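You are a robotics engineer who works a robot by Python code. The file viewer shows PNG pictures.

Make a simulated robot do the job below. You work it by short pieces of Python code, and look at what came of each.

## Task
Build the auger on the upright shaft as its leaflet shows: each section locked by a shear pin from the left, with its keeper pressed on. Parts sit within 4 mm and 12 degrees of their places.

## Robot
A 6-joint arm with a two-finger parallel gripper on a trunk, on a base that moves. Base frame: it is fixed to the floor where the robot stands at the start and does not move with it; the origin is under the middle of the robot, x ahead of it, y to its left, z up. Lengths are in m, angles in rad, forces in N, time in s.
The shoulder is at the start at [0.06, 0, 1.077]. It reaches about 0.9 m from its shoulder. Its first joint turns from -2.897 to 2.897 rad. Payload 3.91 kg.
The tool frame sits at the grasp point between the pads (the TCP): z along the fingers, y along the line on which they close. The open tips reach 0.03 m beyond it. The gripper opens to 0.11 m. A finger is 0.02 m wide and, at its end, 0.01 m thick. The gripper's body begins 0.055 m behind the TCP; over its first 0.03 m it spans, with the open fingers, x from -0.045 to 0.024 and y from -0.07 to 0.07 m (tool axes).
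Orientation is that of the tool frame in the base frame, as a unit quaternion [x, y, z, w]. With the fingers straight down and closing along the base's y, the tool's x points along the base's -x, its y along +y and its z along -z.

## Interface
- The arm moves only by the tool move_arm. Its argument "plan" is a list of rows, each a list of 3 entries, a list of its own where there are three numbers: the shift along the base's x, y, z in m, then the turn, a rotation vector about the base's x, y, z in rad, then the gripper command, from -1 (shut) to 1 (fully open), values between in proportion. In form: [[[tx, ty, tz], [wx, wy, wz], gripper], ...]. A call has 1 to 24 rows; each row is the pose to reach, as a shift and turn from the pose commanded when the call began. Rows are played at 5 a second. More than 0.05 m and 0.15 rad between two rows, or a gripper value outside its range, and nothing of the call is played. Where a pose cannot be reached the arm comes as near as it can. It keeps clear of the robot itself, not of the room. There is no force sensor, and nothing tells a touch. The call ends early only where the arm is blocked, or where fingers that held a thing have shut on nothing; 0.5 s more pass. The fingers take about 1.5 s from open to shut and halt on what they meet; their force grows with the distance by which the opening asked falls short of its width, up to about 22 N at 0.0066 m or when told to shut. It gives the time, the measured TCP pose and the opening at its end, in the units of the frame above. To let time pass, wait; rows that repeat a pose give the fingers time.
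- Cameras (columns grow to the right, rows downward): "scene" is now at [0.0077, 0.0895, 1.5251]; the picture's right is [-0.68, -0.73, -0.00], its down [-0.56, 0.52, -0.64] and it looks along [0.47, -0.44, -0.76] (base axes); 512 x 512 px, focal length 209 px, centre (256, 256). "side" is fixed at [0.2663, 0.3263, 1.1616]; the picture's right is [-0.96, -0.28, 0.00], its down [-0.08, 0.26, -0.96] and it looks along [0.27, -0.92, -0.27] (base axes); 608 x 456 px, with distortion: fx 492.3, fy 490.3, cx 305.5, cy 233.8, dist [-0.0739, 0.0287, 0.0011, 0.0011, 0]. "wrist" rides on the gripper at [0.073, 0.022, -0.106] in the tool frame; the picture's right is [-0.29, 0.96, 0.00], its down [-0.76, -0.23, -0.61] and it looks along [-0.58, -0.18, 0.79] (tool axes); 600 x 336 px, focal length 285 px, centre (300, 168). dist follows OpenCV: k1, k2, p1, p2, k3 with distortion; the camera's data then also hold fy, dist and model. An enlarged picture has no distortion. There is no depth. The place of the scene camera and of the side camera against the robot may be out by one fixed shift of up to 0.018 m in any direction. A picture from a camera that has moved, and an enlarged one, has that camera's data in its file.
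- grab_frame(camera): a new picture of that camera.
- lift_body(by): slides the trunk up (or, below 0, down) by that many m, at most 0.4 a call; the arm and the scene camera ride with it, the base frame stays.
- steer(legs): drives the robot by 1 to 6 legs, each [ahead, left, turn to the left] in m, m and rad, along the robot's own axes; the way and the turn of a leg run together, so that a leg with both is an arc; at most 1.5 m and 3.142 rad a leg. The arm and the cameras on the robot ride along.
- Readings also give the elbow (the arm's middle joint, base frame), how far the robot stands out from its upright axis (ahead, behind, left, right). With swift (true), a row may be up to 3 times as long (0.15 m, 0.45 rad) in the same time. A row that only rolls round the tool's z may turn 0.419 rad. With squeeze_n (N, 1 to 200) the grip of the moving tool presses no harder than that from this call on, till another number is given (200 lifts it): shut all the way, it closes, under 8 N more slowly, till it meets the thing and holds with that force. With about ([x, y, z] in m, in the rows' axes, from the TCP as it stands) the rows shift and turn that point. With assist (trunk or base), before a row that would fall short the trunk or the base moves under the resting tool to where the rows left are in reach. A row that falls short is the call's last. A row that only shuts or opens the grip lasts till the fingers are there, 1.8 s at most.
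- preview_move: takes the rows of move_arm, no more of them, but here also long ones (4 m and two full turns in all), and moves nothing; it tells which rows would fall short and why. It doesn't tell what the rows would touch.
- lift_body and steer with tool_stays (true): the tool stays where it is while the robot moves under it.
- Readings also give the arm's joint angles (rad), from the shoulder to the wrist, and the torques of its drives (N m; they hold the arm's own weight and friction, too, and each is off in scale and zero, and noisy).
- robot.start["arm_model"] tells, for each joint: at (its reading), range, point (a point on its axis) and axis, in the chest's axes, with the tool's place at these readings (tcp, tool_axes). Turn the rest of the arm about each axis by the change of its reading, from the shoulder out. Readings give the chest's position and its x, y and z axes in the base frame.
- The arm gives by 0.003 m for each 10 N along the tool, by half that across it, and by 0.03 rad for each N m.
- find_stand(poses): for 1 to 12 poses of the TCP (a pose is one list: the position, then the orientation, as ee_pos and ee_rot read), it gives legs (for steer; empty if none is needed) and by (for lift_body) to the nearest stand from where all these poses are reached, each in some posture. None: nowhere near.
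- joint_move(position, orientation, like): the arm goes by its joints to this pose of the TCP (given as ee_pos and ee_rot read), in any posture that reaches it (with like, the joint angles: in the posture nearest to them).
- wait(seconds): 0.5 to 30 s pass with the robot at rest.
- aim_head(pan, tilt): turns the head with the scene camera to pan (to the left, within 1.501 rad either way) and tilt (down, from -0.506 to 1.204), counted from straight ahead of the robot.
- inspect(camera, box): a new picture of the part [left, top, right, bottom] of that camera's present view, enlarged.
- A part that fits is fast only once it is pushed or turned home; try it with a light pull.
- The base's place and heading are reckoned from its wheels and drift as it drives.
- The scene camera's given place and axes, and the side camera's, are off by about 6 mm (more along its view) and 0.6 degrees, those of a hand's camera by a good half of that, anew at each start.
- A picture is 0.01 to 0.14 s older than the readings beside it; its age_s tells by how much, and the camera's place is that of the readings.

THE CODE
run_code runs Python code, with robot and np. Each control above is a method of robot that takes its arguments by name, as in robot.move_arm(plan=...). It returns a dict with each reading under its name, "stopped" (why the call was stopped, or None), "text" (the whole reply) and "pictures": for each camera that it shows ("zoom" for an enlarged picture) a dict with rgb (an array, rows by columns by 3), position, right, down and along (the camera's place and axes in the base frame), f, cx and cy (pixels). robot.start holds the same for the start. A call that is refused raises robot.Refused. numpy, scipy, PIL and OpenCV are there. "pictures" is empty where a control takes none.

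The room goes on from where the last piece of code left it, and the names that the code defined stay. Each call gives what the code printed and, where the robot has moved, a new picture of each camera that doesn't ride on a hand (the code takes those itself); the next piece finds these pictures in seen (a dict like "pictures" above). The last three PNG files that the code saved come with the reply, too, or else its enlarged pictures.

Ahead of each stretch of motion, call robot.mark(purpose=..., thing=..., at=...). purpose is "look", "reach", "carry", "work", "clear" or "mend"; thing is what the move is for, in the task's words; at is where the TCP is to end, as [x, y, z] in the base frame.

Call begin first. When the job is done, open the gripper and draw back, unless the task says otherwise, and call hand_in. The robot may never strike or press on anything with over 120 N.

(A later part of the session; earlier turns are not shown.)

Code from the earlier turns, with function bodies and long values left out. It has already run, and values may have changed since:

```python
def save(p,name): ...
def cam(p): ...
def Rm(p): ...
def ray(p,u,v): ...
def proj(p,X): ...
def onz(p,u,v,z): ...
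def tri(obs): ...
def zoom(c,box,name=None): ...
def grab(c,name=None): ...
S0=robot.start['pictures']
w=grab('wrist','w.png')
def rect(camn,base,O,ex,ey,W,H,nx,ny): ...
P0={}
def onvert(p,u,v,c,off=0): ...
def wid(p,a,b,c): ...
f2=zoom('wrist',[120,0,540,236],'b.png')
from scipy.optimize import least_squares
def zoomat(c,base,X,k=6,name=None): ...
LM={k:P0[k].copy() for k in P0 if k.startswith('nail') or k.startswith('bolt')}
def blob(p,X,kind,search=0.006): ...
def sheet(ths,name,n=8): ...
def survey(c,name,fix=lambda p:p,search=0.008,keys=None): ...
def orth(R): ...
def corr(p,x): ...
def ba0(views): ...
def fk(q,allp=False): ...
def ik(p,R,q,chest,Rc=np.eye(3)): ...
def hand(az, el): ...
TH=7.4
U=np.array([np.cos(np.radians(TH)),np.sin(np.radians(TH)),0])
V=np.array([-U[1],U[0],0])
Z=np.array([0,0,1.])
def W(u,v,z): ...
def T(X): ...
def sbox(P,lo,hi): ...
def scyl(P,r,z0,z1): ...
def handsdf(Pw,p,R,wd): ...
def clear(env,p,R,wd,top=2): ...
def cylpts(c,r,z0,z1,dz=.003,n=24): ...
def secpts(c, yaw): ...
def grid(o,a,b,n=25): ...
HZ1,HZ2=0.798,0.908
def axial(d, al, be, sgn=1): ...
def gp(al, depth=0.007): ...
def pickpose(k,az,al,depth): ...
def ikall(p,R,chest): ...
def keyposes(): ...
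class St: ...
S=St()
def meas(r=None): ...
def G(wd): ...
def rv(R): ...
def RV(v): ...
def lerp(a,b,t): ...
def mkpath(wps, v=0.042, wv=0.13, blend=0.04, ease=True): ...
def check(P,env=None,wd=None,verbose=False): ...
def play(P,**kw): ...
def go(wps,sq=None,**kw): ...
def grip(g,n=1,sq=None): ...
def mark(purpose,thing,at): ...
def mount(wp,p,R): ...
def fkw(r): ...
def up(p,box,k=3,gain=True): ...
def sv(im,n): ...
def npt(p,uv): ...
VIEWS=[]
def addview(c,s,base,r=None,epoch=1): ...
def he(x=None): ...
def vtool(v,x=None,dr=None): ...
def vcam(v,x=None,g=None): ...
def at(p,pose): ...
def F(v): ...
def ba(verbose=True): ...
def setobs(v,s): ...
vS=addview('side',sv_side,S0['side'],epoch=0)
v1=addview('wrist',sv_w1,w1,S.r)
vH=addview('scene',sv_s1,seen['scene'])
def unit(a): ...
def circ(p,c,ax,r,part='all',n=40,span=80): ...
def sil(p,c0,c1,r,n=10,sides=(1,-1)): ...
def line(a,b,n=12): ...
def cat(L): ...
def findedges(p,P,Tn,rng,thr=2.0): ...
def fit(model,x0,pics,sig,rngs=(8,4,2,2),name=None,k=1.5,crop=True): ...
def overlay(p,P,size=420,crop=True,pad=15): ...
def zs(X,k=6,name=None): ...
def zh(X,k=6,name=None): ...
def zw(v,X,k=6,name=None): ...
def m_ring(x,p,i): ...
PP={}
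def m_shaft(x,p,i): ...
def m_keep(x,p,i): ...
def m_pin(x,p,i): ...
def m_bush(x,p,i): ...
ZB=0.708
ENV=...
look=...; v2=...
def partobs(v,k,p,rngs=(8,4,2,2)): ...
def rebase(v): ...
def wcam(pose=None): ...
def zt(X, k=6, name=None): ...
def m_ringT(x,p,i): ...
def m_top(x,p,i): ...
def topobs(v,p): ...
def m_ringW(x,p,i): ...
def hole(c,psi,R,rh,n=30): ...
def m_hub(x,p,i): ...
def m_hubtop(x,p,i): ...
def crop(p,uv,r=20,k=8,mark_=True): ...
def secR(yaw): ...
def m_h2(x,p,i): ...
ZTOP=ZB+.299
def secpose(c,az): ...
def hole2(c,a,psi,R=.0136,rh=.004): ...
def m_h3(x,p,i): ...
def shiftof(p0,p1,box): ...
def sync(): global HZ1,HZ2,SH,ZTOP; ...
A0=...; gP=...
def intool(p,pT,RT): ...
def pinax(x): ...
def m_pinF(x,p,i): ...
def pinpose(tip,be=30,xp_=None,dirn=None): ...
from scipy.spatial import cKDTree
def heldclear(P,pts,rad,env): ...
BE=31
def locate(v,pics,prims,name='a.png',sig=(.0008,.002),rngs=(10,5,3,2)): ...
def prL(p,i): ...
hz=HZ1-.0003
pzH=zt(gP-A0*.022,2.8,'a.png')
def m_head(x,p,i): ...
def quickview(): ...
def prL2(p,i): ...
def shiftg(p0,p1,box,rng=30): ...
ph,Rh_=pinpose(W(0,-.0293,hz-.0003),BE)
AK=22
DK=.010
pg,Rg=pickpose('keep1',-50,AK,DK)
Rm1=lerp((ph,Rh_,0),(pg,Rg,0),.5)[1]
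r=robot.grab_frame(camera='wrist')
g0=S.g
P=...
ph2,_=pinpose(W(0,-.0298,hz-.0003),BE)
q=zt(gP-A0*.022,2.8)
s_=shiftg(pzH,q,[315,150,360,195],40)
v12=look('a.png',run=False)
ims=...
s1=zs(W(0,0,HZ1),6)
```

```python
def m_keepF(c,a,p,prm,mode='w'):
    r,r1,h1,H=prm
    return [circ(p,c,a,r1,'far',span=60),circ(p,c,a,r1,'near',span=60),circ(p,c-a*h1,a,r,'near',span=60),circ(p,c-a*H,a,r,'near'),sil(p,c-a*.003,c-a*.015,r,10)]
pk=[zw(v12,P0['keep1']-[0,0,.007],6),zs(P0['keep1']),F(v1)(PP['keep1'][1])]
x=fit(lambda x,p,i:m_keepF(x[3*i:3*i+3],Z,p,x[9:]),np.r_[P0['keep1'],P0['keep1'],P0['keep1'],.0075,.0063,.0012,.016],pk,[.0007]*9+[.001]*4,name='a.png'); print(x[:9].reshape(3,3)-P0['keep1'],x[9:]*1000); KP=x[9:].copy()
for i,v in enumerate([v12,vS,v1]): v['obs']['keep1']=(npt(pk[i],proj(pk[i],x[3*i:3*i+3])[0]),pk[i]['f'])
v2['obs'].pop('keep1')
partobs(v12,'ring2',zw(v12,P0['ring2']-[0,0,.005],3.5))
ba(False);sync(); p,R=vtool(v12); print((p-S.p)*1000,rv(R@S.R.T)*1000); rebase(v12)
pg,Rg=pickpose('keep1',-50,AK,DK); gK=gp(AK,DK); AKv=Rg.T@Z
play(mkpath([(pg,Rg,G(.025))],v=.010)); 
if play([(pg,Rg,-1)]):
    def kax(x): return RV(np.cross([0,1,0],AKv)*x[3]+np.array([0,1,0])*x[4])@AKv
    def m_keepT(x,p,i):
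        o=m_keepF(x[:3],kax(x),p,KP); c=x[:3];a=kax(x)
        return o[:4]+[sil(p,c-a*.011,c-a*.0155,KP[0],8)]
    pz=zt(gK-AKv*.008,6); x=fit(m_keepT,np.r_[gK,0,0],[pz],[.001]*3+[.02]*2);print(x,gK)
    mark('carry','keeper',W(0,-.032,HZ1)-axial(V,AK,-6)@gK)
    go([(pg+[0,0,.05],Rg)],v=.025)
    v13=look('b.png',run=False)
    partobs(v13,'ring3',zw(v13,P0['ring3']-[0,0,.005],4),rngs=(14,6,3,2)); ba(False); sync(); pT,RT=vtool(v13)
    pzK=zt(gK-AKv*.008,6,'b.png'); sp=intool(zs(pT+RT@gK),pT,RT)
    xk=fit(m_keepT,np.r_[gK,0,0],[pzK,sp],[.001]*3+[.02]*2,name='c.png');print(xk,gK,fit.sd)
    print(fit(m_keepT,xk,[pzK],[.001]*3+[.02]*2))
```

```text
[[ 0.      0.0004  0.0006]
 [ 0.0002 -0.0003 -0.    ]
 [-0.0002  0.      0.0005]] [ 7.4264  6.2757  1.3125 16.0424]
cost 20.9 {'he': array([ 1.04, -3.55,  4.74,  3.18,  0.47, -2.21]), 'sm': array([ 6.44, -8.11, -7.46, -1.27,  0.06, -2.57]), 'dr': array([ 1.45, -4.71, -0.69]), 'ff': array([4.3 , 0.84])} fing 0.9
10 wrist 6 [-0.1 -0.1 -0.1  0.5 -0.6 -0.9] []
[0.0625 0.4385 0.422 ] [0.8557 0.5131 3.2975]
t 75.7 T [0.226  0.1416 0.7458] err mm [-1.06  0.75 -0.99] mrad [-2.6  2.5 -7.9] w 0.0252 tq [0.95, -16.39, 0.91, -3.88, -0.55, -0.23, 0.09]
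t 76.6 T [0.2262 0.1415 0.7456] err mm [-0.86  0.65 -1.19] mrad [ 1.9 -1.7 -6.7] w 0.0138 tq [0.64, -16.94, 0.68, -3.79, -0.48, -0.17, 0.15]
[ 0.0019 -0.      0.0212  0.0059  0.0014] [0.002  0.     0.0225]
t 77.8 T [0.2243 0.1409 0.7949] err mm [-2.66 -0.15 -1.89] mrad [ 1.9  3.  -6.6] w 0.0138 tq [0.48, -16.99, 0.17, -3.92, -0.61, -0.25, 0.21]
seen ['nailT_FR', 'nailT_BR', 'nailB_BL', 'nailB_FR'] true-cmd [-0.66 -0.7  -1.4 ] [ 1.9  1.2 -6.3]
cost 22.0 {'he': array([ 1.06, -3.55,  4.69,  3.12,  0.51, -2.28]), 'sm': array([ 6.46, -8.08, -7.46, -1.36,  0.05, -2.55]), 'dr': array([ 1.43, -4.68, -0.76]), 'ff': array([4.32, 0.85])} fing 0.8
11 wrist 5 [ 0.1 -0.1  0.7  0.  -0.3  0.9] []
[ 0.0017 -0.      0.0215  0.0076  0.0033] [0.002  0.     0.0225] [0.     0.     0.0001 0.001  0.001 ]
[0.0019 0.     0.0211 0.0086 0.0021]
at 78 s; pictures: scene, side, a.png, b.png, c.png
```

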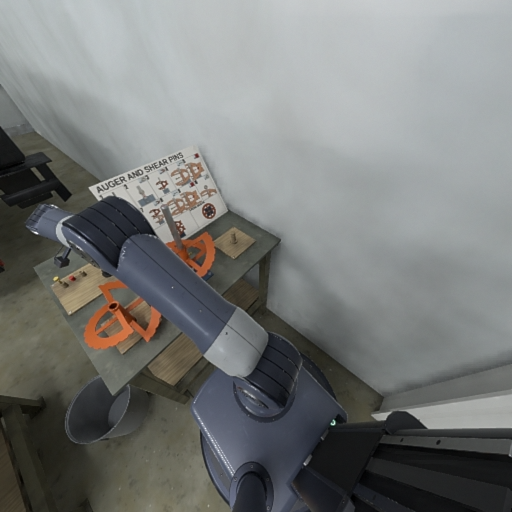

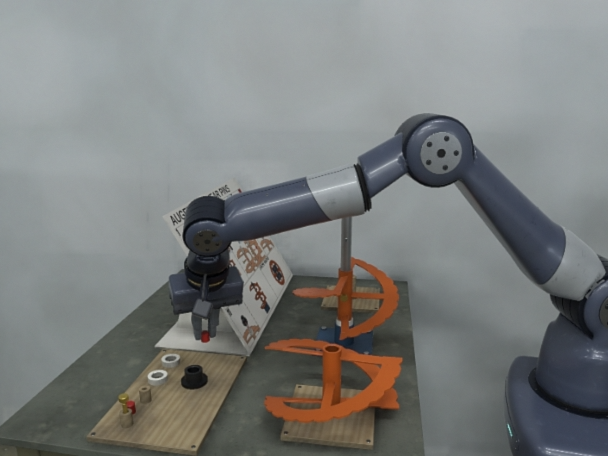

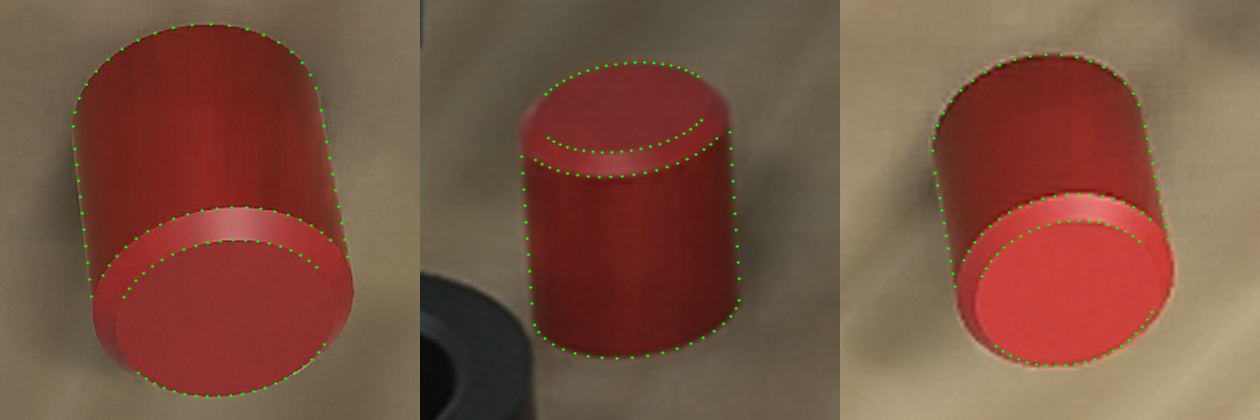

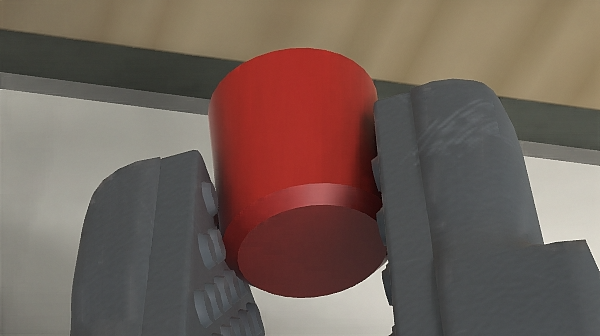

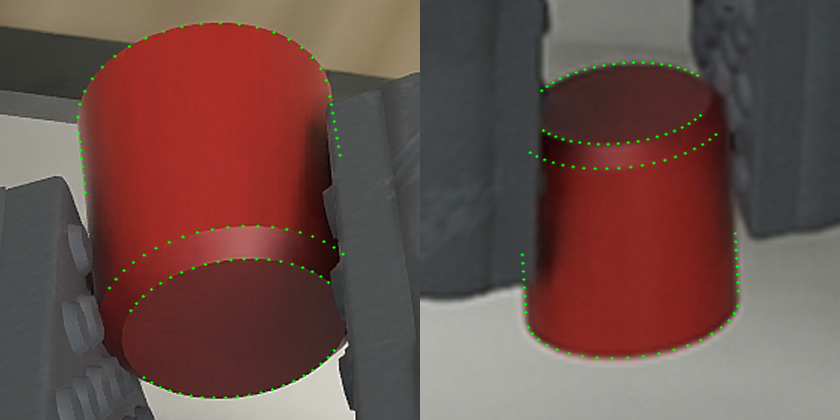

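```python
rebase(v13); ENV.pop('keep1'); hz=HZ1-.0003
BK=-6
def kpose(mouth,yaw=0,dirn=None):
    a=kax(xk); R=axial(V,AK,BK); R=RV([0,0,np.radians(yaw)])@RV(np.cross(R@a,-V if dirn is None else dirn))@R
    return np.array(mouth)-R@(xk[:3]-a*.016),R
pE,RE=kpose(W(-.075,-.10,hz-.012),-24)
Ri=lambda t: lerp((S.p,S.R,0),(pE,RE,0),t)[1]
Pa=mkpath([(W(.17,.14,.915),Ri(0.0)),(W(-.07,.125,.935),Ri(.12)),(W(-.15,0,.925),Ri(.4)),(W(-.125,-.115,.865),Ri(.85)),(pE,RE,None,.025)],blend=.05)
sp_=(S.p,S.R);S.p,S.R=pE,RE
Pb=mkpath([kpose(W(-.03,-.058,hz-.008),-10)+(None,.02),kpose(W(0,-.034,hz))+(None,.012)],blend=.015)
S.p,S.R=sp_
print(len(Pa),len(Pb),heldclear(Pa+Pb,line(xk[:3],xk[:3]-kax(xk)*.016)[0],.0075,{k:v for k,v in ENV.items() if k!='pinL'}))
check(Pa+Pb,ENV,.014,verbose=True)
def armclear(P):
    q=np.array(S.r['joint angles']); ch=np.array(S.r['chest position']); Rc=orth(np.array(S.r['chest axes']).T); o=[]
    trees={n:cKDTree(E) for n,E in ENV.items()}
    for i,(p,R,g) in enumerate(P):
        q,e=ik(p,R,q,ch,Rc); ps=fk(q,True)[2]@Rc.T+ch; pts=np.r_[line(ps[1],ps[2])[0],line(ps[3],ps[4])[0]]
        for n,t in trees.items(): o.append((round((t.query(pts)[0].min()-.06)*1000),n,i))
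    return sorted(o)[:3]
print(armclear(Pa+Pb))
print(robot.preview_move(plan=[[(p-S.p).tolist(),rv(R@S.R.T).tolist(),-1] for p,R,g in (Pa+Pb)[::2]])['text'])
```

```text
22 8 [(np.float64(12.9), 'hub1', 29), (np.float64(16.2), 'hub1', 28), (np.float64(16.9), 'shaft', 29), (np.float64(19.8), 'sec1', 19)]
0 [0.2175 0.14   0.8147] [-0.3178  0.9318  0.8585 -0.3766  1.228   1.3056] 0.0 (46.7, 'leaf', 'tip', 0)
1 [0.1998 0.14   0.8521] [-0.3237  0.8457  0.8993 -0.3717  1.2722  1.2938] 0.0 (62.3, 'leaf', 'tip', 1)
2 [0.1801 0.1398 0.8883] [-0.3298  0.7598  0.9378 -0.3664  1.3168  1.2818] 0.0 (83.3, 'leaf', 'tip', 2)
3 [0.1475 0.1385 0.913 ] [-0.3361  0.6413  1.0571 -0.358   1.3024  1.2865] 0.0 (100.1, 'sec1', 'tip', 3)
4 [0.1071 0.1361 0.9202] [-0.3414  0.5108  1.2335 -0.3475  1.2328  1.3049] 0.0 (79.3, 'sec1', 'tip', 4)
5 [0.066  0.1335 0.9237] [-0.3471  0.3851  1.3992 -0.3365  1.1665  1.3203] 0.0 (62.2, 'sec1', 'tip', 5)
6 [0.0248 0.1309 0.9271] [-0.3541  0.2607  1.5473 -0.3242  1.1156  1.3302] 0.0 (51.5, 'sec1', 'tip', 6)
7 [-0.0163  0.1284  0.9305] [-0.3628  0.1346  1.6806 -0.31    1.0805  1.3354] 0.0 (56.1, 'sec1', 'tip', 7)
8 [-0.0563  0.1194  0.933 ] [-0.3436 -0.0052  1.8134 -0.2743  1.0329  1.3008] 0.0 (70.0, 'sec1', 'tip', 8)
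9 [-0.0887  0.0943  0.9324] [-0.2152 -0.154   1.948  -0.1501  0.933   1.116 ] 0.0 (86.6, 'sec1', 'tip', 9)
10 [-0.1113  0.0605  0.9298] [ 0.0374 -0.2597  2.0501  0.1223  0.85    0.7235] 0.0 (91.5, 'shaft', 'box', 10)
11 [-0.1313  0.0274  0.9266] [ 0.3567 -0.2982  2.1151  0.4757  0.8862  0.2203] 0.0 (91.9, 'sec1', 'tip', 11)
12 [-0.1408  0.0003  0.9204] [ 0.6262 -0.2414  2.1426  0.747   0.995  -0.1891] 0.0 (82.7, 'sec1', 'tip', 12)
13 [-0.143  -0.0228  0.912 ] [ 0.8083 -0.1258  2.1438  0.9178  1.1103 -0.4762] 0.0 (72.6, 'sec1', 'tip', 13)
14 [-0.1406 -0.0434  0.9024] [ 0.9205  0.0182  2.1244  1.0286  1.214  -0.6814] 0.0 (61.8, 'sec1', 'tip', 14)
15 [-0.1363 -0.0629  0.8922] [ 0.9909  0.1721  2.0863  1.1023  1.3146 -0.8336] 0.0 (52.0, 'sec1', 'tip', 15)
16 [-0.1319 -0.0822  0.8816] [ 1.0371  0.3268  2.0316  1.1505  1.4175 -0.947 ] 0.0 (45.1, 'sec1', 'tip', 16)
17 [-0.1264 -0.1003  0.8681] [ 1.0613  0.4832  1.9656  1.1864  1.5172 -1.0359] 0.0 (40.4, 'sec1', 'tip', 17)
18 [-0.1185 -0.1158  0.8488] [ 1.0647  0.6459  1.8908  1.2184  1.6106 -1.1133] 0.0 (37.0, 'sec1', 'tip', 18)
19 [-0.1093 -0.1235  0.826 ] [ 1.0495  0.7809  1.8311  1.2451  1.6696 -1.1763] 0.0 (28.6, 'wall', 'wrist', 19)
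20 [-0.1003 -0.1283  0.8037] [ 1.03    0.8985  1.7721  1.2669  1.7193 -1.2246] 0.0 (18.5, 'wall', 'wrist', 20)
21 [-0.0958 -0.1308  0.7925] [ 1.0196  0.9563  1.7384  1.2771  1.7464 -1.2441] 0.0 (18.2, 'wall', 'wrist', 21)
22 [-0.0879 -0.1251  0.7931] [ 0.9895  0.9601  1.7206  1.2736  1.7531 -1.2313] 0.0 (14.0, 'wall', 'wrist', 22)
23 [-0.0721 -0.1138  0.7943] [ 0.9299  0.9692  1.6816  1.267   1.7677 -1.2043] 0.0 (15.1, 'wall', 'wrist', 23)
24 [-0.0563 -0.1025  0.7955] [ 0.8712  0.9803  1.6382  1.2606  1.7839 -1.1752] 0.0 (17.1, 'sec1', 'tip', 24)
25 [-0.0421 -0.0927  0.797 ] [ 0.8198  0.9916  1.5941  1.2544  1.8013 -1.1455] 0.0 (10.7, 'sec1', 'fing', 25)
26 [-0.0309 -0.0856  0.7991] [ 0.7809  1.0006  1.5548  1.249   1.8179 -1.1186] 0.0 (10.3, 'sec1', 'fing', 26)
27 [-0.0212 -0.0796  0.8012] [ 0.7476  1.0094  1.5175  1.2441  1.8344 -1.0932] 0.0 (10.1, 'sec1', 'fing', 27)
28 [-0.0114 -0.0736  0.8034] [ 0.7148  1.0193  1.4782  1.2395  1.8518 -1.0673] 0.0 (10.1, 'sec1', 'fing', 28)
29 [-0.0065 -0.0706  0.8045] [ 0.6987  1.0247  1.4578  1.2373  1.8609 -1.0541] 0.0 (10.4, 'sec1', 'fing', 29)
rows 30 ikerr 0.0 max dq [0.32 0.16 0.18 0.35 0.12 0.5 ] margin [1.8  1.03 0.51 1.59 0.15 1.67] end [ 0.7   1.02  1.46  1.24  1.86 -1.05] [(10.1, 'sec1', 'fing', 27), (10.1, 'sec1', 'fing', 28), (10.3, 'sec1', 'fing', 26)]
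[(28, 'wall', 22), (29, 'wall', 21), (29, 'wall', 23)]
would fall short: row 7, 8, 9, 10, 11, 12 (row 7: the arm would meet the robot's body; short by 0.016 m and 0.052 rad; another posture of the arm reaches the last pose; with assist the robot looks for a place from which the rows are in reach)
at 78 s; pictures: scene, side
```

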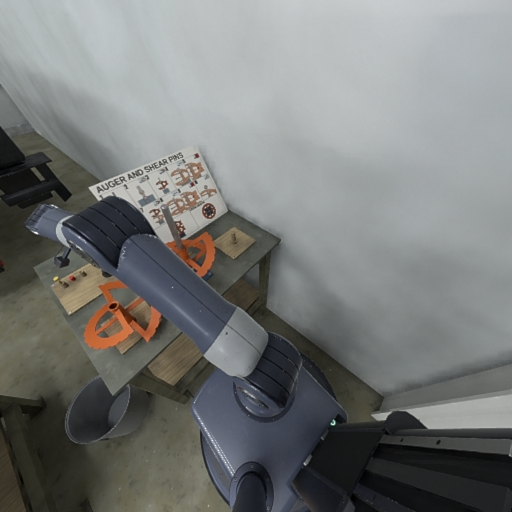

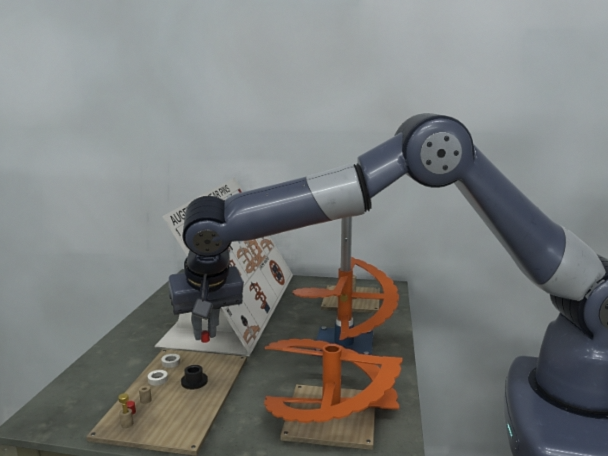

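```python
fw=F(VIEWS[1])(f2); print('wall',T(onz(fw,48,0,0)),T(onz(fw,124,112,0)), 'table corner',T(onz(fw,6,253,ZB-.012)))
fh=F(vH)(seen['scene']); print(T(onz(fh,383,397,0)),T(onz(fh,270,308,0)),T(onz(fh,281,238,ZB-.012)))
pE,RE=kpose(W(-.082,-.088,hz-.016),-26)
Pa=mkpath([(W(.17,.13,.96),Ri(0.0)),(W(.05,.03,1.09),Ri(.15)),(W(-.04,-.085,1.05),Ri(.45)),(W(-.115,-.125,.89),Ri(.85)),(pE,RE,None,.025)],blend=.05)
S.p,S.R=pE,RE
Pb=mkpath([kpose(W(-.03,-.052,hz-.011),-10)+(None,.02),kpose(W(0,-.034,hz))+(None,.012)],blend=.015)
S.p,S.R=sp_
print(len(Pa),len(Pb),heldclear(Pa+Pb,line(xk[:3],xk[:3]-kax(xk)*.016)[0],.0075,{k:v for k,v in ENV.items() if k!='pinL'}))
check(Pa+Pb,ENV,.014,verbose=True); print(armclear(Pa+Pb))
def preview(P):
    k=int(np.ceil(len(P)/23)); Q=P[::-1][::k][::-1]
    t=robot.preview_move(plan=[[(p-S.p).tolist(),rv(R@S.R.T).tolist(),float(g)] for p,R,g in Q])['text']; print(t); return 'would fall short: row' not in t
preview(Pa+Pb)
```

```text
wall [-0.444  -0.3624  0.    ] [-0.1157 -0.3567  0.    ] table corner [-0.1337 -0.3604  0.6972]
[-0.8771 -0.3631  0.    ] [-0.1085 -0.3786  0.    ] [-0.1282 -0.3677  0.6972]
23 8 [(np.float64(12.9), 'hub1', 30), (np.float64(15.5), 'hub1', 29), (np.float64(16.5), 'sec1', 20), (np.float64(16.9), 'shaft', 30)]
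0 [0.2197 0.1388 0.8153] [-0.3152  0.9372  0.8466 -0.3755  1.2331  1.3006] 0.0 (45.3, 'leaf', 'tip', 0)
1 [0.2065 0.1365 0.8539] [-0.3155  0.8622  0.8645 -0.3688  1.2864  1.279 ] 0.0 (56.6, 'leaf', 'tip', 1)
2 [0.1932 0.1341 0.8924] [-0.3158  0.7943  0.8665 -0.3627  1.348   1.255 ] 0.0 (73.1, 'leaf', 'tip', 2)
3 [0.1794 0.1309 0.9307] [-0.3143  0.7305  0.8596 -0.3565  1.4117  1.2282] 0.0 (93.2, 'leaf', 'tip', 3)
4 [0.1609 0.1209 0.9656] [-0.2978  0.6468  0.8907 -0.3398  1.4375  1.194 ] 0.0 (117.5, 'leaf', 'tip', 4)
5 [0.1381 0.1035 0.9945] [-0.2614  0.5438  0.962  -0.3071  1.4213  1.1481] 0.0 (98.4, 'shaft', 'body', 5)
6 [0.114  0.0834 1.0206] [-0.2123  0.4411  1.0321 -0.2628  1.3992  1.0893] 0.0 (82.5, 'shaft', 'body', 6)
7 [0.0899 0.0633 1.0468] [-0.1553  0.3478  1.0809 -0.2105  1.3917  1.0201] 0.0 (82.8, 'shaft', 'body', 7)
8 [0.0651 0.0418 1.0709] [-0.0826  0.2593  1.1227 -0.1417  1.385   0.9358] 0.0 (64.3, 'shaft', 'tip', 8)
9 [0.038  0.0135 1.0806] [ 0.042   0.1603  1.2181 -0.0086  1.3175  0.7987] 0.0 (44.5, 'shaft', 'tip', 9)
10 [ 0.0136 -0.0165  1.0738] [0.2055 0.0834 1.341  0.1866 1.2266 0.5995] 0.0 (32.1, 'shaft', 'tip', 10)
11 [-0.0091 -0.0455  1.0637] [0.3841 0.0427 1.4417 0.4098 1.1875 0.36  ] 0.0 (38.0, 'shaft', 'tip', 11)
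12 [-0.0303 -0.0706  1.0499] [0.5553 0.0362 1.5281 0.629  1.1999 0.1148] 0.0 (47.2, 'shaft', 'tip', 12)
13 [-0.0482 -0.0876  1.0284] [ 0.6948  0.058   1.6185  0.8204  1.2351 -0.1141] 0.0 (58.6, 'shaft', 'tip', 13)
14 [-0.0634 -0.0975  1.0002] [ 0.8028  0.1065  1.7119  0.9795  1.2836 -0.3298] 0.0 (72.0, 'shaft', 'tip', 14)
15 [-0.0776 -0.105   0.9698] [ 0.8926  0.1853  1.7901  1.1015  1.3537 -0.5329] 0.0 (85.5, 'shaft', 'tip', 15)
16 [-0.0918 -0.1126  0.9395] [ 0.9699  0.2941  1.8429  1.1822  1.4428 -0.7182] 0.0 (74.2, 'wall', 'wrist', 16)
17 [-0.1044 -0.1193  0.9075] [ 1.0292  0.4308  1.8707  1.2273  1.5354 -0.8873] 0.0 (54.7, 'wall', 'wrist', 17)
18 [-0.1104 -0.1223  0.8758] [ 1.0553  0.571   1.8763  1.2504  1.6025 -1.0248] 0.0 (42.3, 'wall', 'wrist', 18)
19 [-0.1104 -0.1221  0.8487] [ 1.0568  0.6881  1.8685  1.2651  1.6419 -1.1235] 0.0 (34.5, 'sec1', 'tip', 19)
20 [-0.1078 -0.1205  0.8246] [ 1.0478  0.7907  1.8525  1.2776  1.6703 -1.2005] 0.0 (29.3, 'sec1', 'tip', 20)
21 [-0.1052 -0.1188  0.8005] [ 1.0371  0.8947  1.8259  1.2863  1.7025 -1.2694] 0.0 (27.9, 'sec1', 'tip', 21)
22 [-0.1039 -0.118   0.7885] [ 1.0311  0.9469  1.8088  1.2894  1.72   -1.3006] 0.0 (21.5, 'table', 'body', 22)
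23 [-0.0952 -0.1136  0.7892] [ 0.9989  0.9514  1.7849  1.2854  1.7281 -1.2826] 0.0 (20.7, 'table', 'body', 23)
24 [-0.0779 -0.1048  0.7906] [ 0.9359  0.9623  1.7334  1.277   1.746  -1.2453] 0.0 (18.2, 'sec1', 'tip', 24)
25 [-0.0606 -0.096   0.792 ] [ 0.8749  0.976   1.6769  1.2681  1.7663 -1.2062] 0.0 (16.5, 'sec1', 'fing', 25)
26 [-0.0446 -0.088   0.7939] [ 0.8202  0.9902  1.6194  1.2594  1.7883 -1.1671] 0.0 (12.6, 'sec1', 'fing', 26)
27 [-0.0322 -0.0821  0.7967] [ 0.7794  1.0004  1.5705  1.252   1.8091 -1.1324] 0.0 (12.0, 'sec1', 'fing', 27)
28 [-0.0219 -0.0775  0.7998] [ 0.7465  1.009   1.5269  1.2458  1.8289 -1.1013] 0.0 (10.9, 'sec1', 'fing', 28)
29 [-0.0116 -0.0729  0.8029] [ 0.7144  1.0191  1.4814  1.24    1.8499 -1.0699] 0.0 (10.4, 'sec1', 'fing', 29)
30 [-0.0065 -0.0706  0.8045] [ 0.6987  1.0247  1.4578  1.2373  1.8609 -1.0541] 0.0 (10.4, 'sec1', 'fing', 30)
rows 31 ikerr 0.0 max dq [0.18 0.14 0.12 0.22 0.09 0.25] margin [1.81 1.03 0.78 1.57 0.15 1.69] end [ 0.7   1.02  1.46  1.24  1.86 -1.05] [(10.4, 'sec1', 'fing', 29), (10.4, 'sec1', 'fing', 30), (10.9, 'sec1', 'fing', 28)]
[(33, 'pegB', 30), (34, 'table', 26), (34, 'table', 27)]
every row is in reach
at 78 s; pictures: scene, side
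```

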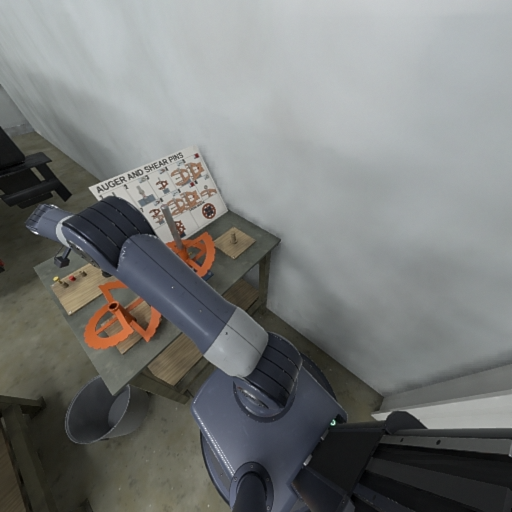

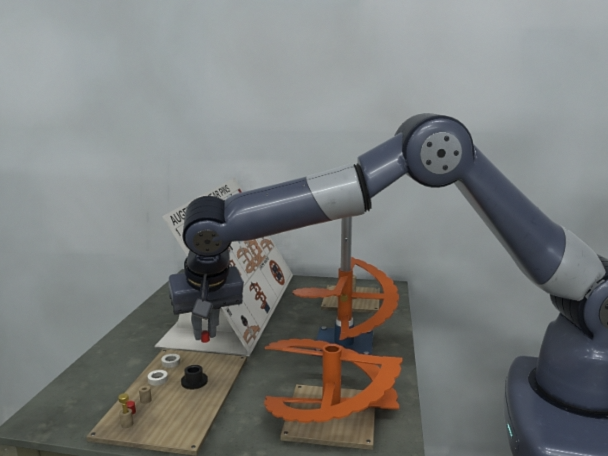

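```python
play(Pa[:19])
m=S.p+S.R@(xk[:3]-kax(xk)*.016); sM=zs(m,16,'a.png'); zs(m,2,'b.png'); RM=S.R.copy()
```

```text
t 82.7 T [-0.1098 -0.1231  0.8772] err mm [ 0.69 -0.68  1.41] mrad [ 3.9  1.6 -0.1] w 0.0138 tq [0.84, -8.96, 0.74, -1.39, 0.42, 0.96, 0.12]
at 83 s; pictures: scene, side, a.png, b.png
```

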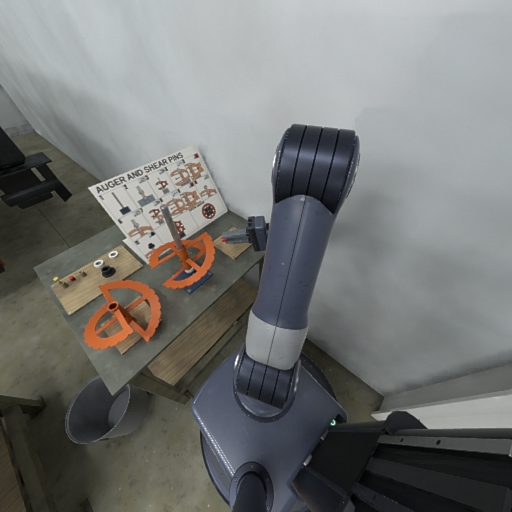

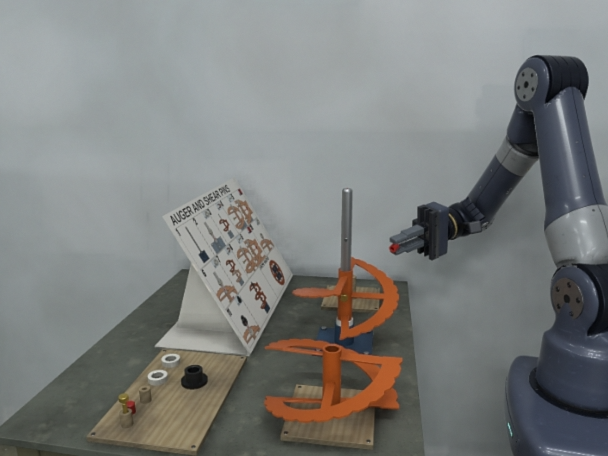

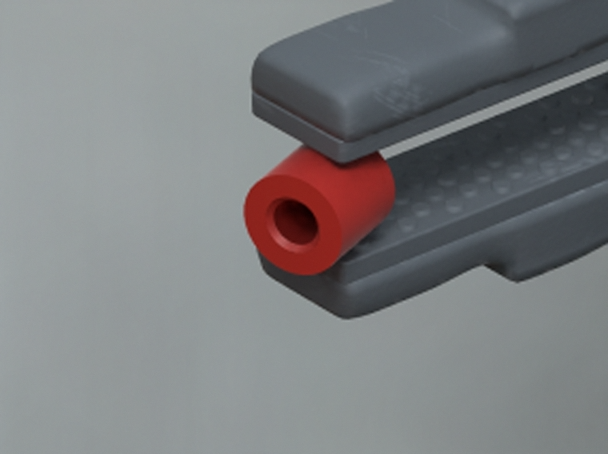

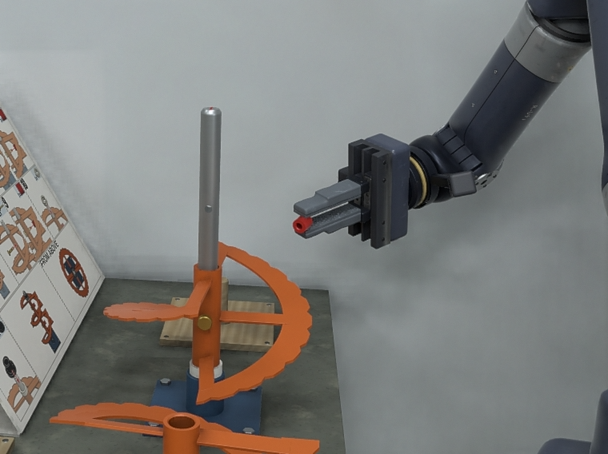

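```python
play(Pa[19:]+Pb)
v=quickview(); grab('wrist','a.png')
pw=zw(v,W(0,-.031,hz),6,'b.png'); ph_=zh(W(0,-.015,hz),14,'c.png'); ps_=zs(W(0,0,hz))
```

```text
t 85.7 T [-0.0052 -0.0694  0.8049] err mm [1.17 1.31 0.43] mrad [ 3.6  0.9 -4.3] w 0.0138 tq [0.75, -14.08, -0.11, -1.08, 0.32, 0.96, 0.15]
at 86 s; pictures: scene, side, a.png, b.png, c.png
```

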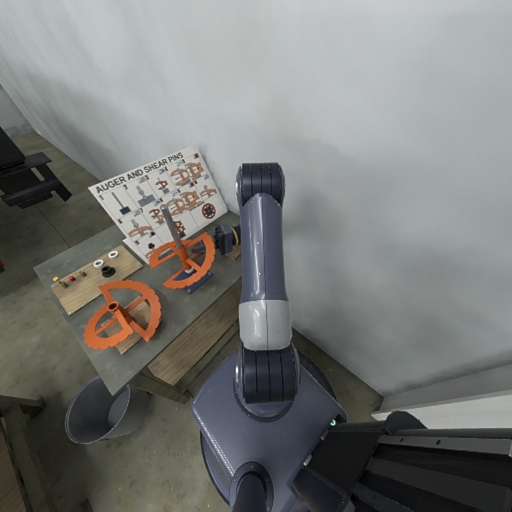

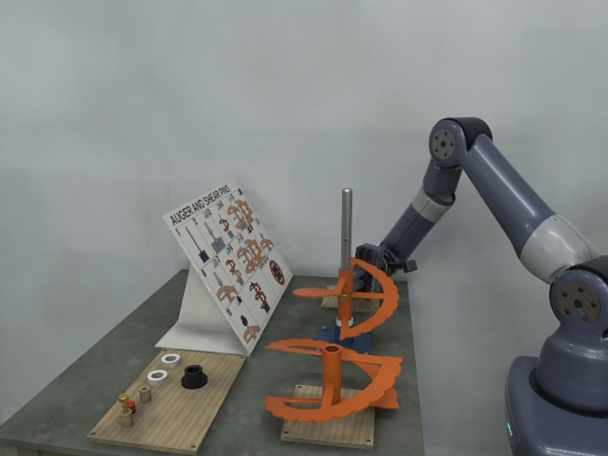

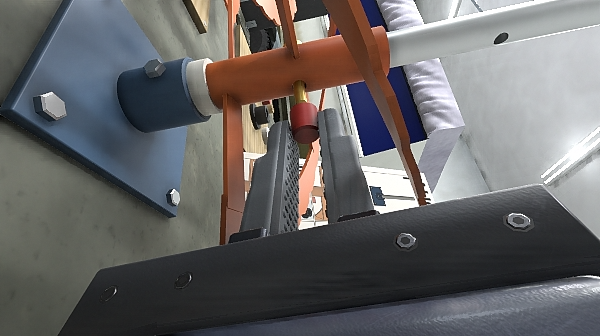

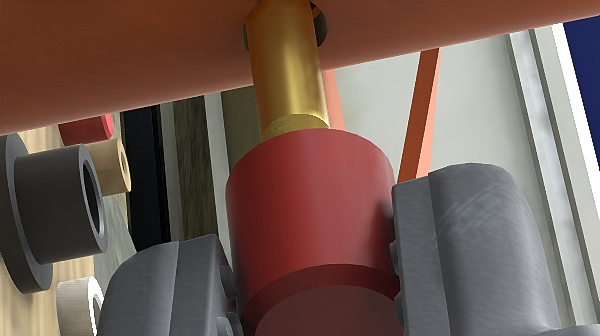

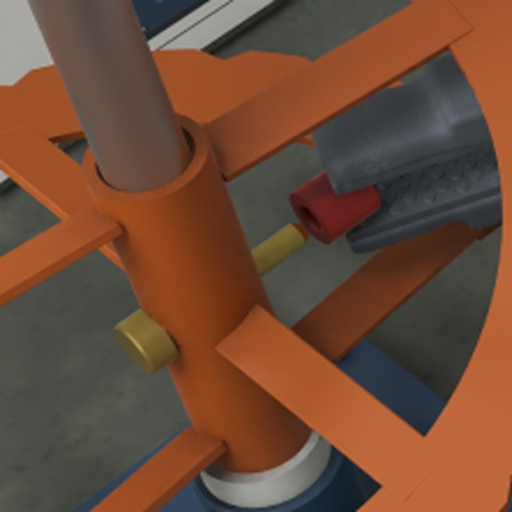

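```python
def prR(zc):
    def f(p,i):
        c=W(0,0,zc)
        if i==0: return [sil(p,c-Z*.033,c-Z*.015,.0136,10),sil(p,c+Z*.012,c+Z*.025,.0136,10),circ(p,c-Z*.05,Z,.0136,(-40,70))]
        if zc<.85: return [hole(W(0,0,HZ2-.0003),np.radians(TH-90),.0095,.0035),sil(p,c+Z*.055,c+Z*.13,.0095,20)]
        return [sil(p,c+Z*.055,c+Z*.088,.0095,20),circ(p,W(0,0,ZTOP),Z,.0075,'near')]
    return f
def m_pinW(x,p,i):
    tip=W(x[0],x[1],x[2]); a=unit(V+x[3]*U+x[4]*Z); hd=tip+a*.0488
    if i==0: return [sil(p,tip+a*.003,tip+a*PEX,.0031,12),circ(p,tip+a*.002,a,.0031,'near',n=16,span=60)]
    if i==1: return [sil(p,tip+a*.003,tip+a*(PEX-.003),.0031,10),circ(p,hd,a,.0064,'far',span=60),sil(p,hd-a*.001,hd-a*.006,.007,5),circ(p,hd-a*.007,a,.007,'near',span=60)]
    return [circ(p,hd,a,.0064,'far',span=50),sil(p,hd-a*.001,hd-a*.006,.007,5)]
def measureK(zc,tipv=-.028,name='a.png'):
    v=quickview(); pT,RT=locate(v,[zw(v,W(0,0,zc-.01),3),zw(v,W(0,0,zc+.085),3)],prR(zc),name='c.png')
    t,Rh=he(); cw=(pT+RT@t,RT@Rh)
    pw=at(zoomat('wrist',at(w,cw),pT+RT@(xk[:3]-kax(xk)*.018),4.2),cw); ph_=zh(W(0,-.015,zc)); ps_=zs(W(0,0,zc))
    xpn=fit(m_pinW,[0,tipv,zc,0,0],[pw,ph_,ps_],[.001,.002,.001,.03,.03]); ims=fit.ims; print('pin tip',(xpn[:3]*1000).round(2),xpn[3:],'sd',(fit.sd*1000).round(2))
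    c0=pT+RT@xk[:3];a0=RT@kax(xk)
    def mk(x,p,i):
        c=c0+x[0]*U+x[1]*V+x[2]*Z; a=unit(a0+x[3]*U+x[4]*Z); r,r1,h1,H=KP
        if i==0: return m_keepF(c,a,p,KP)[:4]+[sil(p,c-a*.011,c-a*.0155,r,8)]
        return [circ(p,c-a*H,a,r,'far'),circ(p,c-a*H,a,r,'near'),sil(p,c-a*.003,c-a*.0155,r,12,(KS,))]
    x=fit(mk,np.zeros(5),[pw,ph_],[.001]*3+[.01]*2); ims+=fit.ims; a=unit(a0+x[3]*U+x[4]*Z); m=T(c0+x[0]*U+x[1]*V+x[2]*Z-a*.016)
    print('mouth',(m*1000).round(2),'dir',(-a@U).round(4),(-a@Z).round(4),'corr',(x*1000).round(2),'sd',(fit.sd*1000).round(2)); print('mouth - tip',((m-xpn[:3])*1000).round(2))
    sheet(ims,name,3); return xpn,m,a,(pT,RT)
PEX=.0125;KS=1
xpn,m,a_,(pT,RT)=measureK(hz)
```

```text
corr [-0.25  0.51 -0.55  0.67  1.47 -0.07] sd [0.12 0.08 0.13 1.28 0.83 1.69] rms 0.64
pin tip [  1.19 -27.75 804.43] [-0.0168  0.0171] sd [0.06 0.05 0.02 1.55 1.1 ]
mouth [  2.22 -31.42 804.8 ] dir 0.0093 -0.0012 corr [ 0.92  1.11 -0.13 -6.4   7.55] sd [0.05 0.04 0.02 1.94 1.43]
mouth - tip [ 1.03 -3.66  0.37]
at 86 s; pictures: c.png, a.png
```

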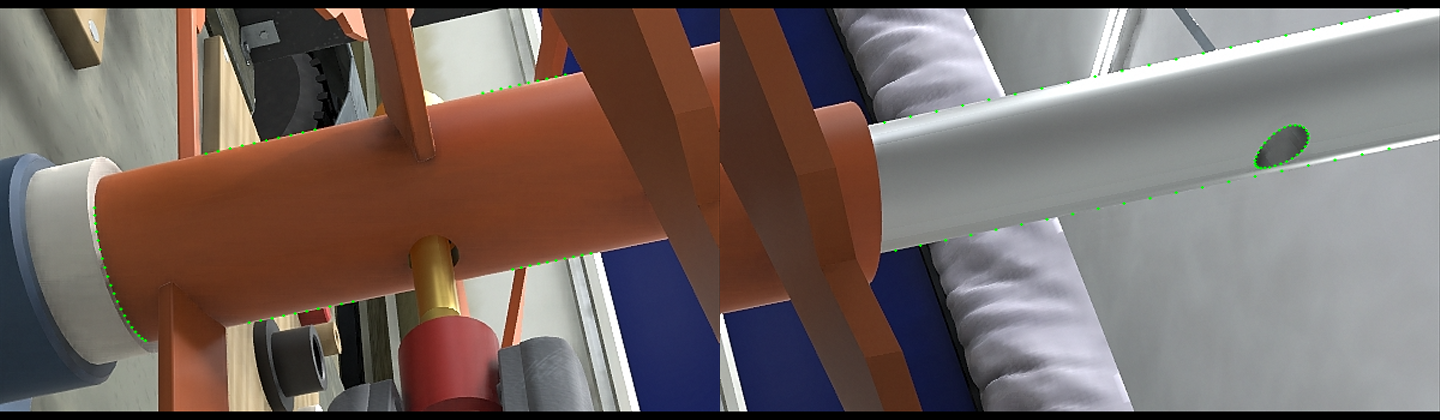

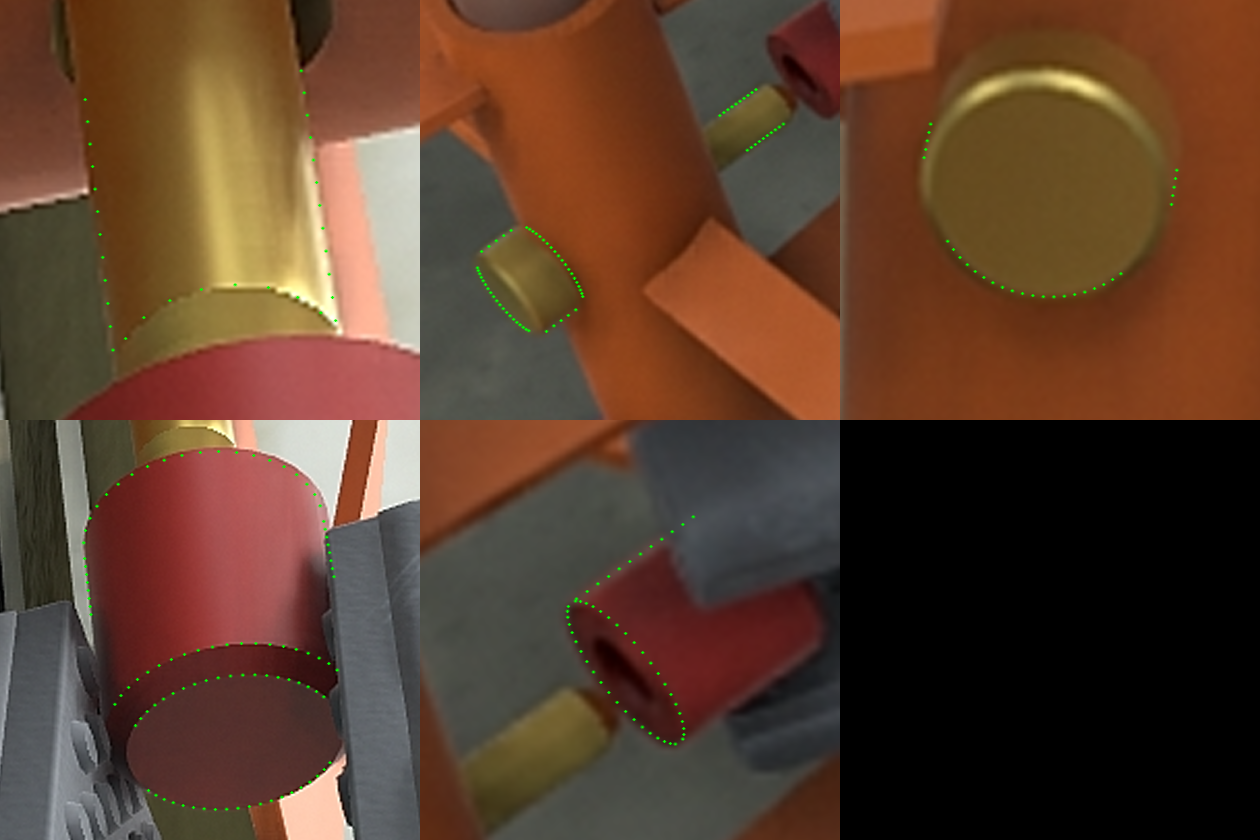

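```python
def rehead():
    global vH
    b=grab('scene'); v=addview('scene',{},b); VIEWS.pop(); s=survey('scene','c.png',F(v),.003); setobs(v,s)
    ks=list(v['obs']); L=np.array([LM[k] for k in ks]); n=np.array([v['obs'][k][0] for k in ks])
    def res(x):
        p,R=vcam(v,x); q=(L-p)@R; return np.r_[((q[:,:2]/q[:,2:]-n)*1254/.4).ravel(),x/np.r_[[.001]*3,[.002]*3]]
    s=least_squares(res,np.zeros(6),loss='soft_l1',x_scale=1e-3); v['x']=s.x
    print('head',len(ks),np.abs(s.fun).max().round(1),'shift at pin px',proj(F(v)(S0['scene']),W(0,0,hz))*6-proj(F(vH)(S0['scene']),W(0,0,hz))*6); vH=v
rehead(); KS=-1
xpn,m,a_,(pT,RT)=measureK(hz)
```

```text
head 8 0.9 shift at pin px [[-2.4326  1.0634]]
corr [-0.26  0.51 -0.55  0.69  1.54 -0.21] sd [0.12 0.08 0.13 1.29 0.84 1.69] rms 0.64
pin tip [  0.09 -28.93 804.56] [0.0083 0.0034] sd [0.05 0.04 0.02 1.45 1.06]
mouth [  0.96 -32.28 805.  ] dir 0.0019 0.0046 corr [-0.21  0.24 -0.01  1.11  1.81] sd [0.04 0.03 0.01 1.37 1.33]
mouth - tip [ 0.87 -3.36  0.44]
at 86 s; pictures: c.png, a.png
```

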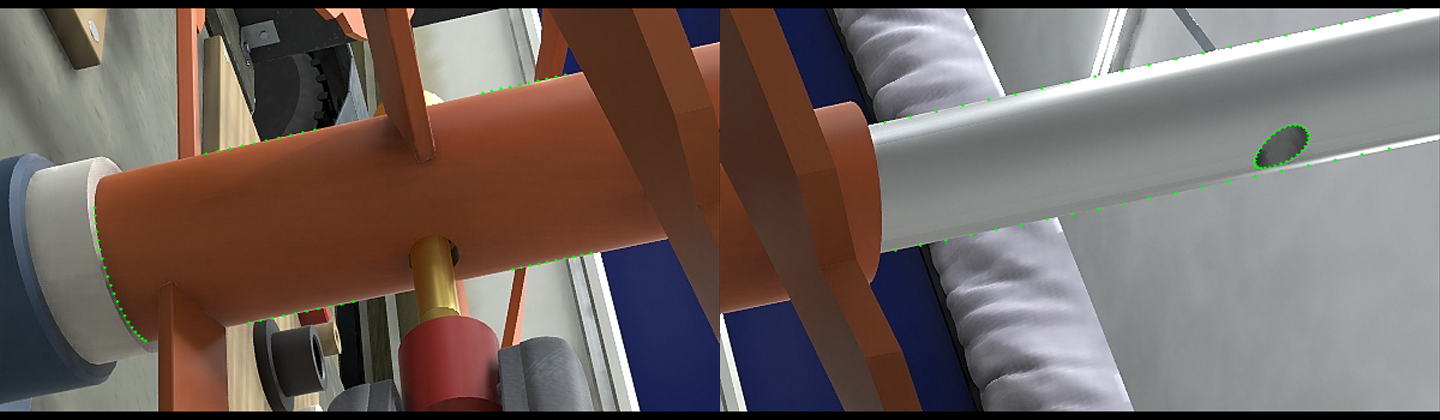

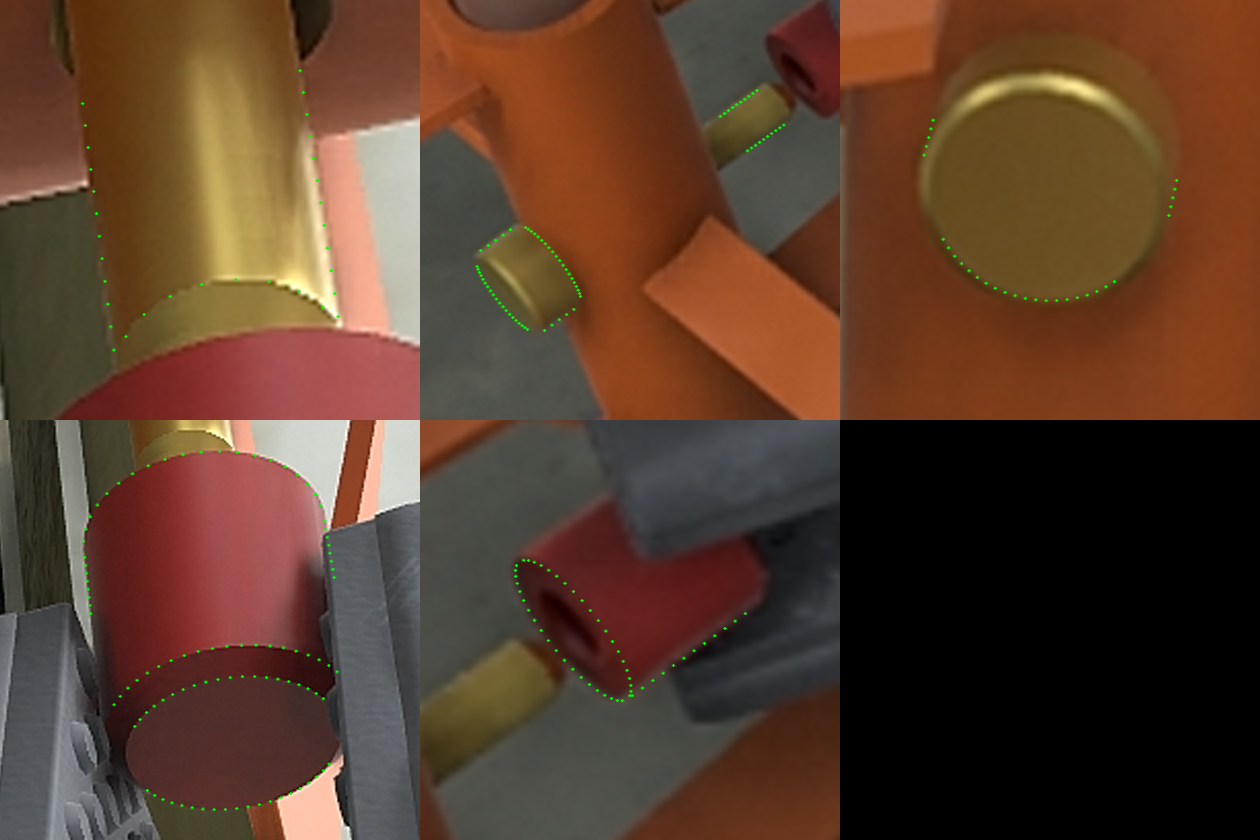

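```python
mark('work','keeper',S.p+.015*V)
def nudge(du,dv,dz,n=2,rot=None,g=None):
    d=(du*U+dv*V+dz*Z)/1000; r=np.zeros(3) if rot is None else np.array(rot)
    return play([(S.p+d*(i+1)/n,RV(r*(i+1)/n)@S.R,S.g if g is None else g) for i in range(n)])
xpn0=xpn.copy()
nudge(-.87,2.8,-.44)
def measureM(zc,name='a.png',m0=None):
    # keeper mouth and pin, after the head and hand cameras are registered
    rehead()
    v=quickview(); pT,RT=locate(v,[zw(v,W(0,0,zc-.01),3),zw(v,W(0,0,zc+.085),3)],prR(zc),name='c.png')
    t,Rh=he(); cw=(pT+RT@t,RT@Rh)
    pw=at(zoomat('wrist',at(w,cw),pT+RT@(xk[:3]-kax(xk)*.016),4.2,'b.png'),cw); ph_=zh(W(0,-.015,zc)); ps_=zs(W(0,0,zc))
    c0=pT+RT@xk[:3];a0=RT@kax(xk)
    def mk(x,p,i):
        c=c0+x[0]*U+x[1]*V+x[2]*Z; a=unit(a0+x[3]*U+x[4]*Z); r,r1,h1,H=KP
        if i==0: return m_keepF(c,a,p,KP)[:4]+[sil(p,c-a*.011,c-a*.0155,r,8)]
        return [circ(p,c-a*H,a,r,(30,130)),circ(p,c-a*H,a,r,(-130,-30)),circ(p,c-a*H,a,r,'near',span=25,n=12),sil(p,c-a*.003,c-a*.0155,r,12,(KS,))]
    x=fit(mk,np.zeros(5),[pw,ph_],[.001]*3+[.01]*2,rngs=(4,2,2)); ims=fit.ims; a=unit(a0+x[3]*U+x[4]*Z); m=T(c0+x[0]*U+x[1]*V+x[2]*Z-a*.016)
    def mp(x,p,i):
        tip=W(x[0],x[1],x[2]); a=unit(V+x[3]*U+x[4]*Z); hd=tip+a*.0488; onp=lambda v_: tip+a*(v_-x[1])
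        if i==0: return [sil(p,onp(min(max(m[1]+.007,-.026),-.0145)),onp(-.0138),.0031,10)]
        if i==1: return [sil(p,onp(min(max(m[1]+.002,-.026),-.0195)),onp(-.019),.0031,8),circ(p,hd,a,.0064,'far',span=60),sil(p,hd-a*.001,hd-a*.006,.007,5),circ(p,hd-a*.007,a,.007,'near',span=60)]
        return [circ(p,hd,a,.0064,'far',span=50),sil(p,hd-a*.001,hd-a*.006,.007,5)]
    xq=fit(mp,xpn,[pw,ph_,ps_],[.0005,.002,.0005,.02,.02],rngs=(5,3,2)); ims+=fit.ims
    print('pin tip',(xq[:3]*1000).round(2),xq[3:],'mouth',(m*1000).round(2),'dir',(-a@U).round(4),(-a@Z).round(4),'corr',(x*1000).round(2)); print('mouth - tip',((m-xq[:3])*1000).round(2))
    sheet(ims,name,3); zh(W(0,-.01,zc),14,'c.png'); return xq,m
xpn,m=measureM(hz)
```

```text
t 86.4 T [-0.0057 -0.0684  0.8036] err mm [ 1.69 -0.45 -0.43] mrad [ 3.6  0.9 -4.3] w 0.0138 tq [0.41, -14.02, 0.68, -0.93, 0.29, 0.97, 0.21]
head 8 0.9 shift at pin px [[ 0.0488 -0.0367]]
corr [-0.4   0.82 -0.12  1.33  2.54 -0.56] sd [0.12 0.08 0.12 1.27 0.84 1.68] rms 0.65
pin tip [  0.13 -28.93 804.58] [0.0078 0.0032] mouth [  0.83 -29.89 804.71] dir 0.0018 0.0044 corr [-0.16  0.28 -0.01  1.44  1.72]
mouth - tip [ 0.7  -0.96  0.13]
at 86 s; pictures: scene, side, b.png, a.png, c.png
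```

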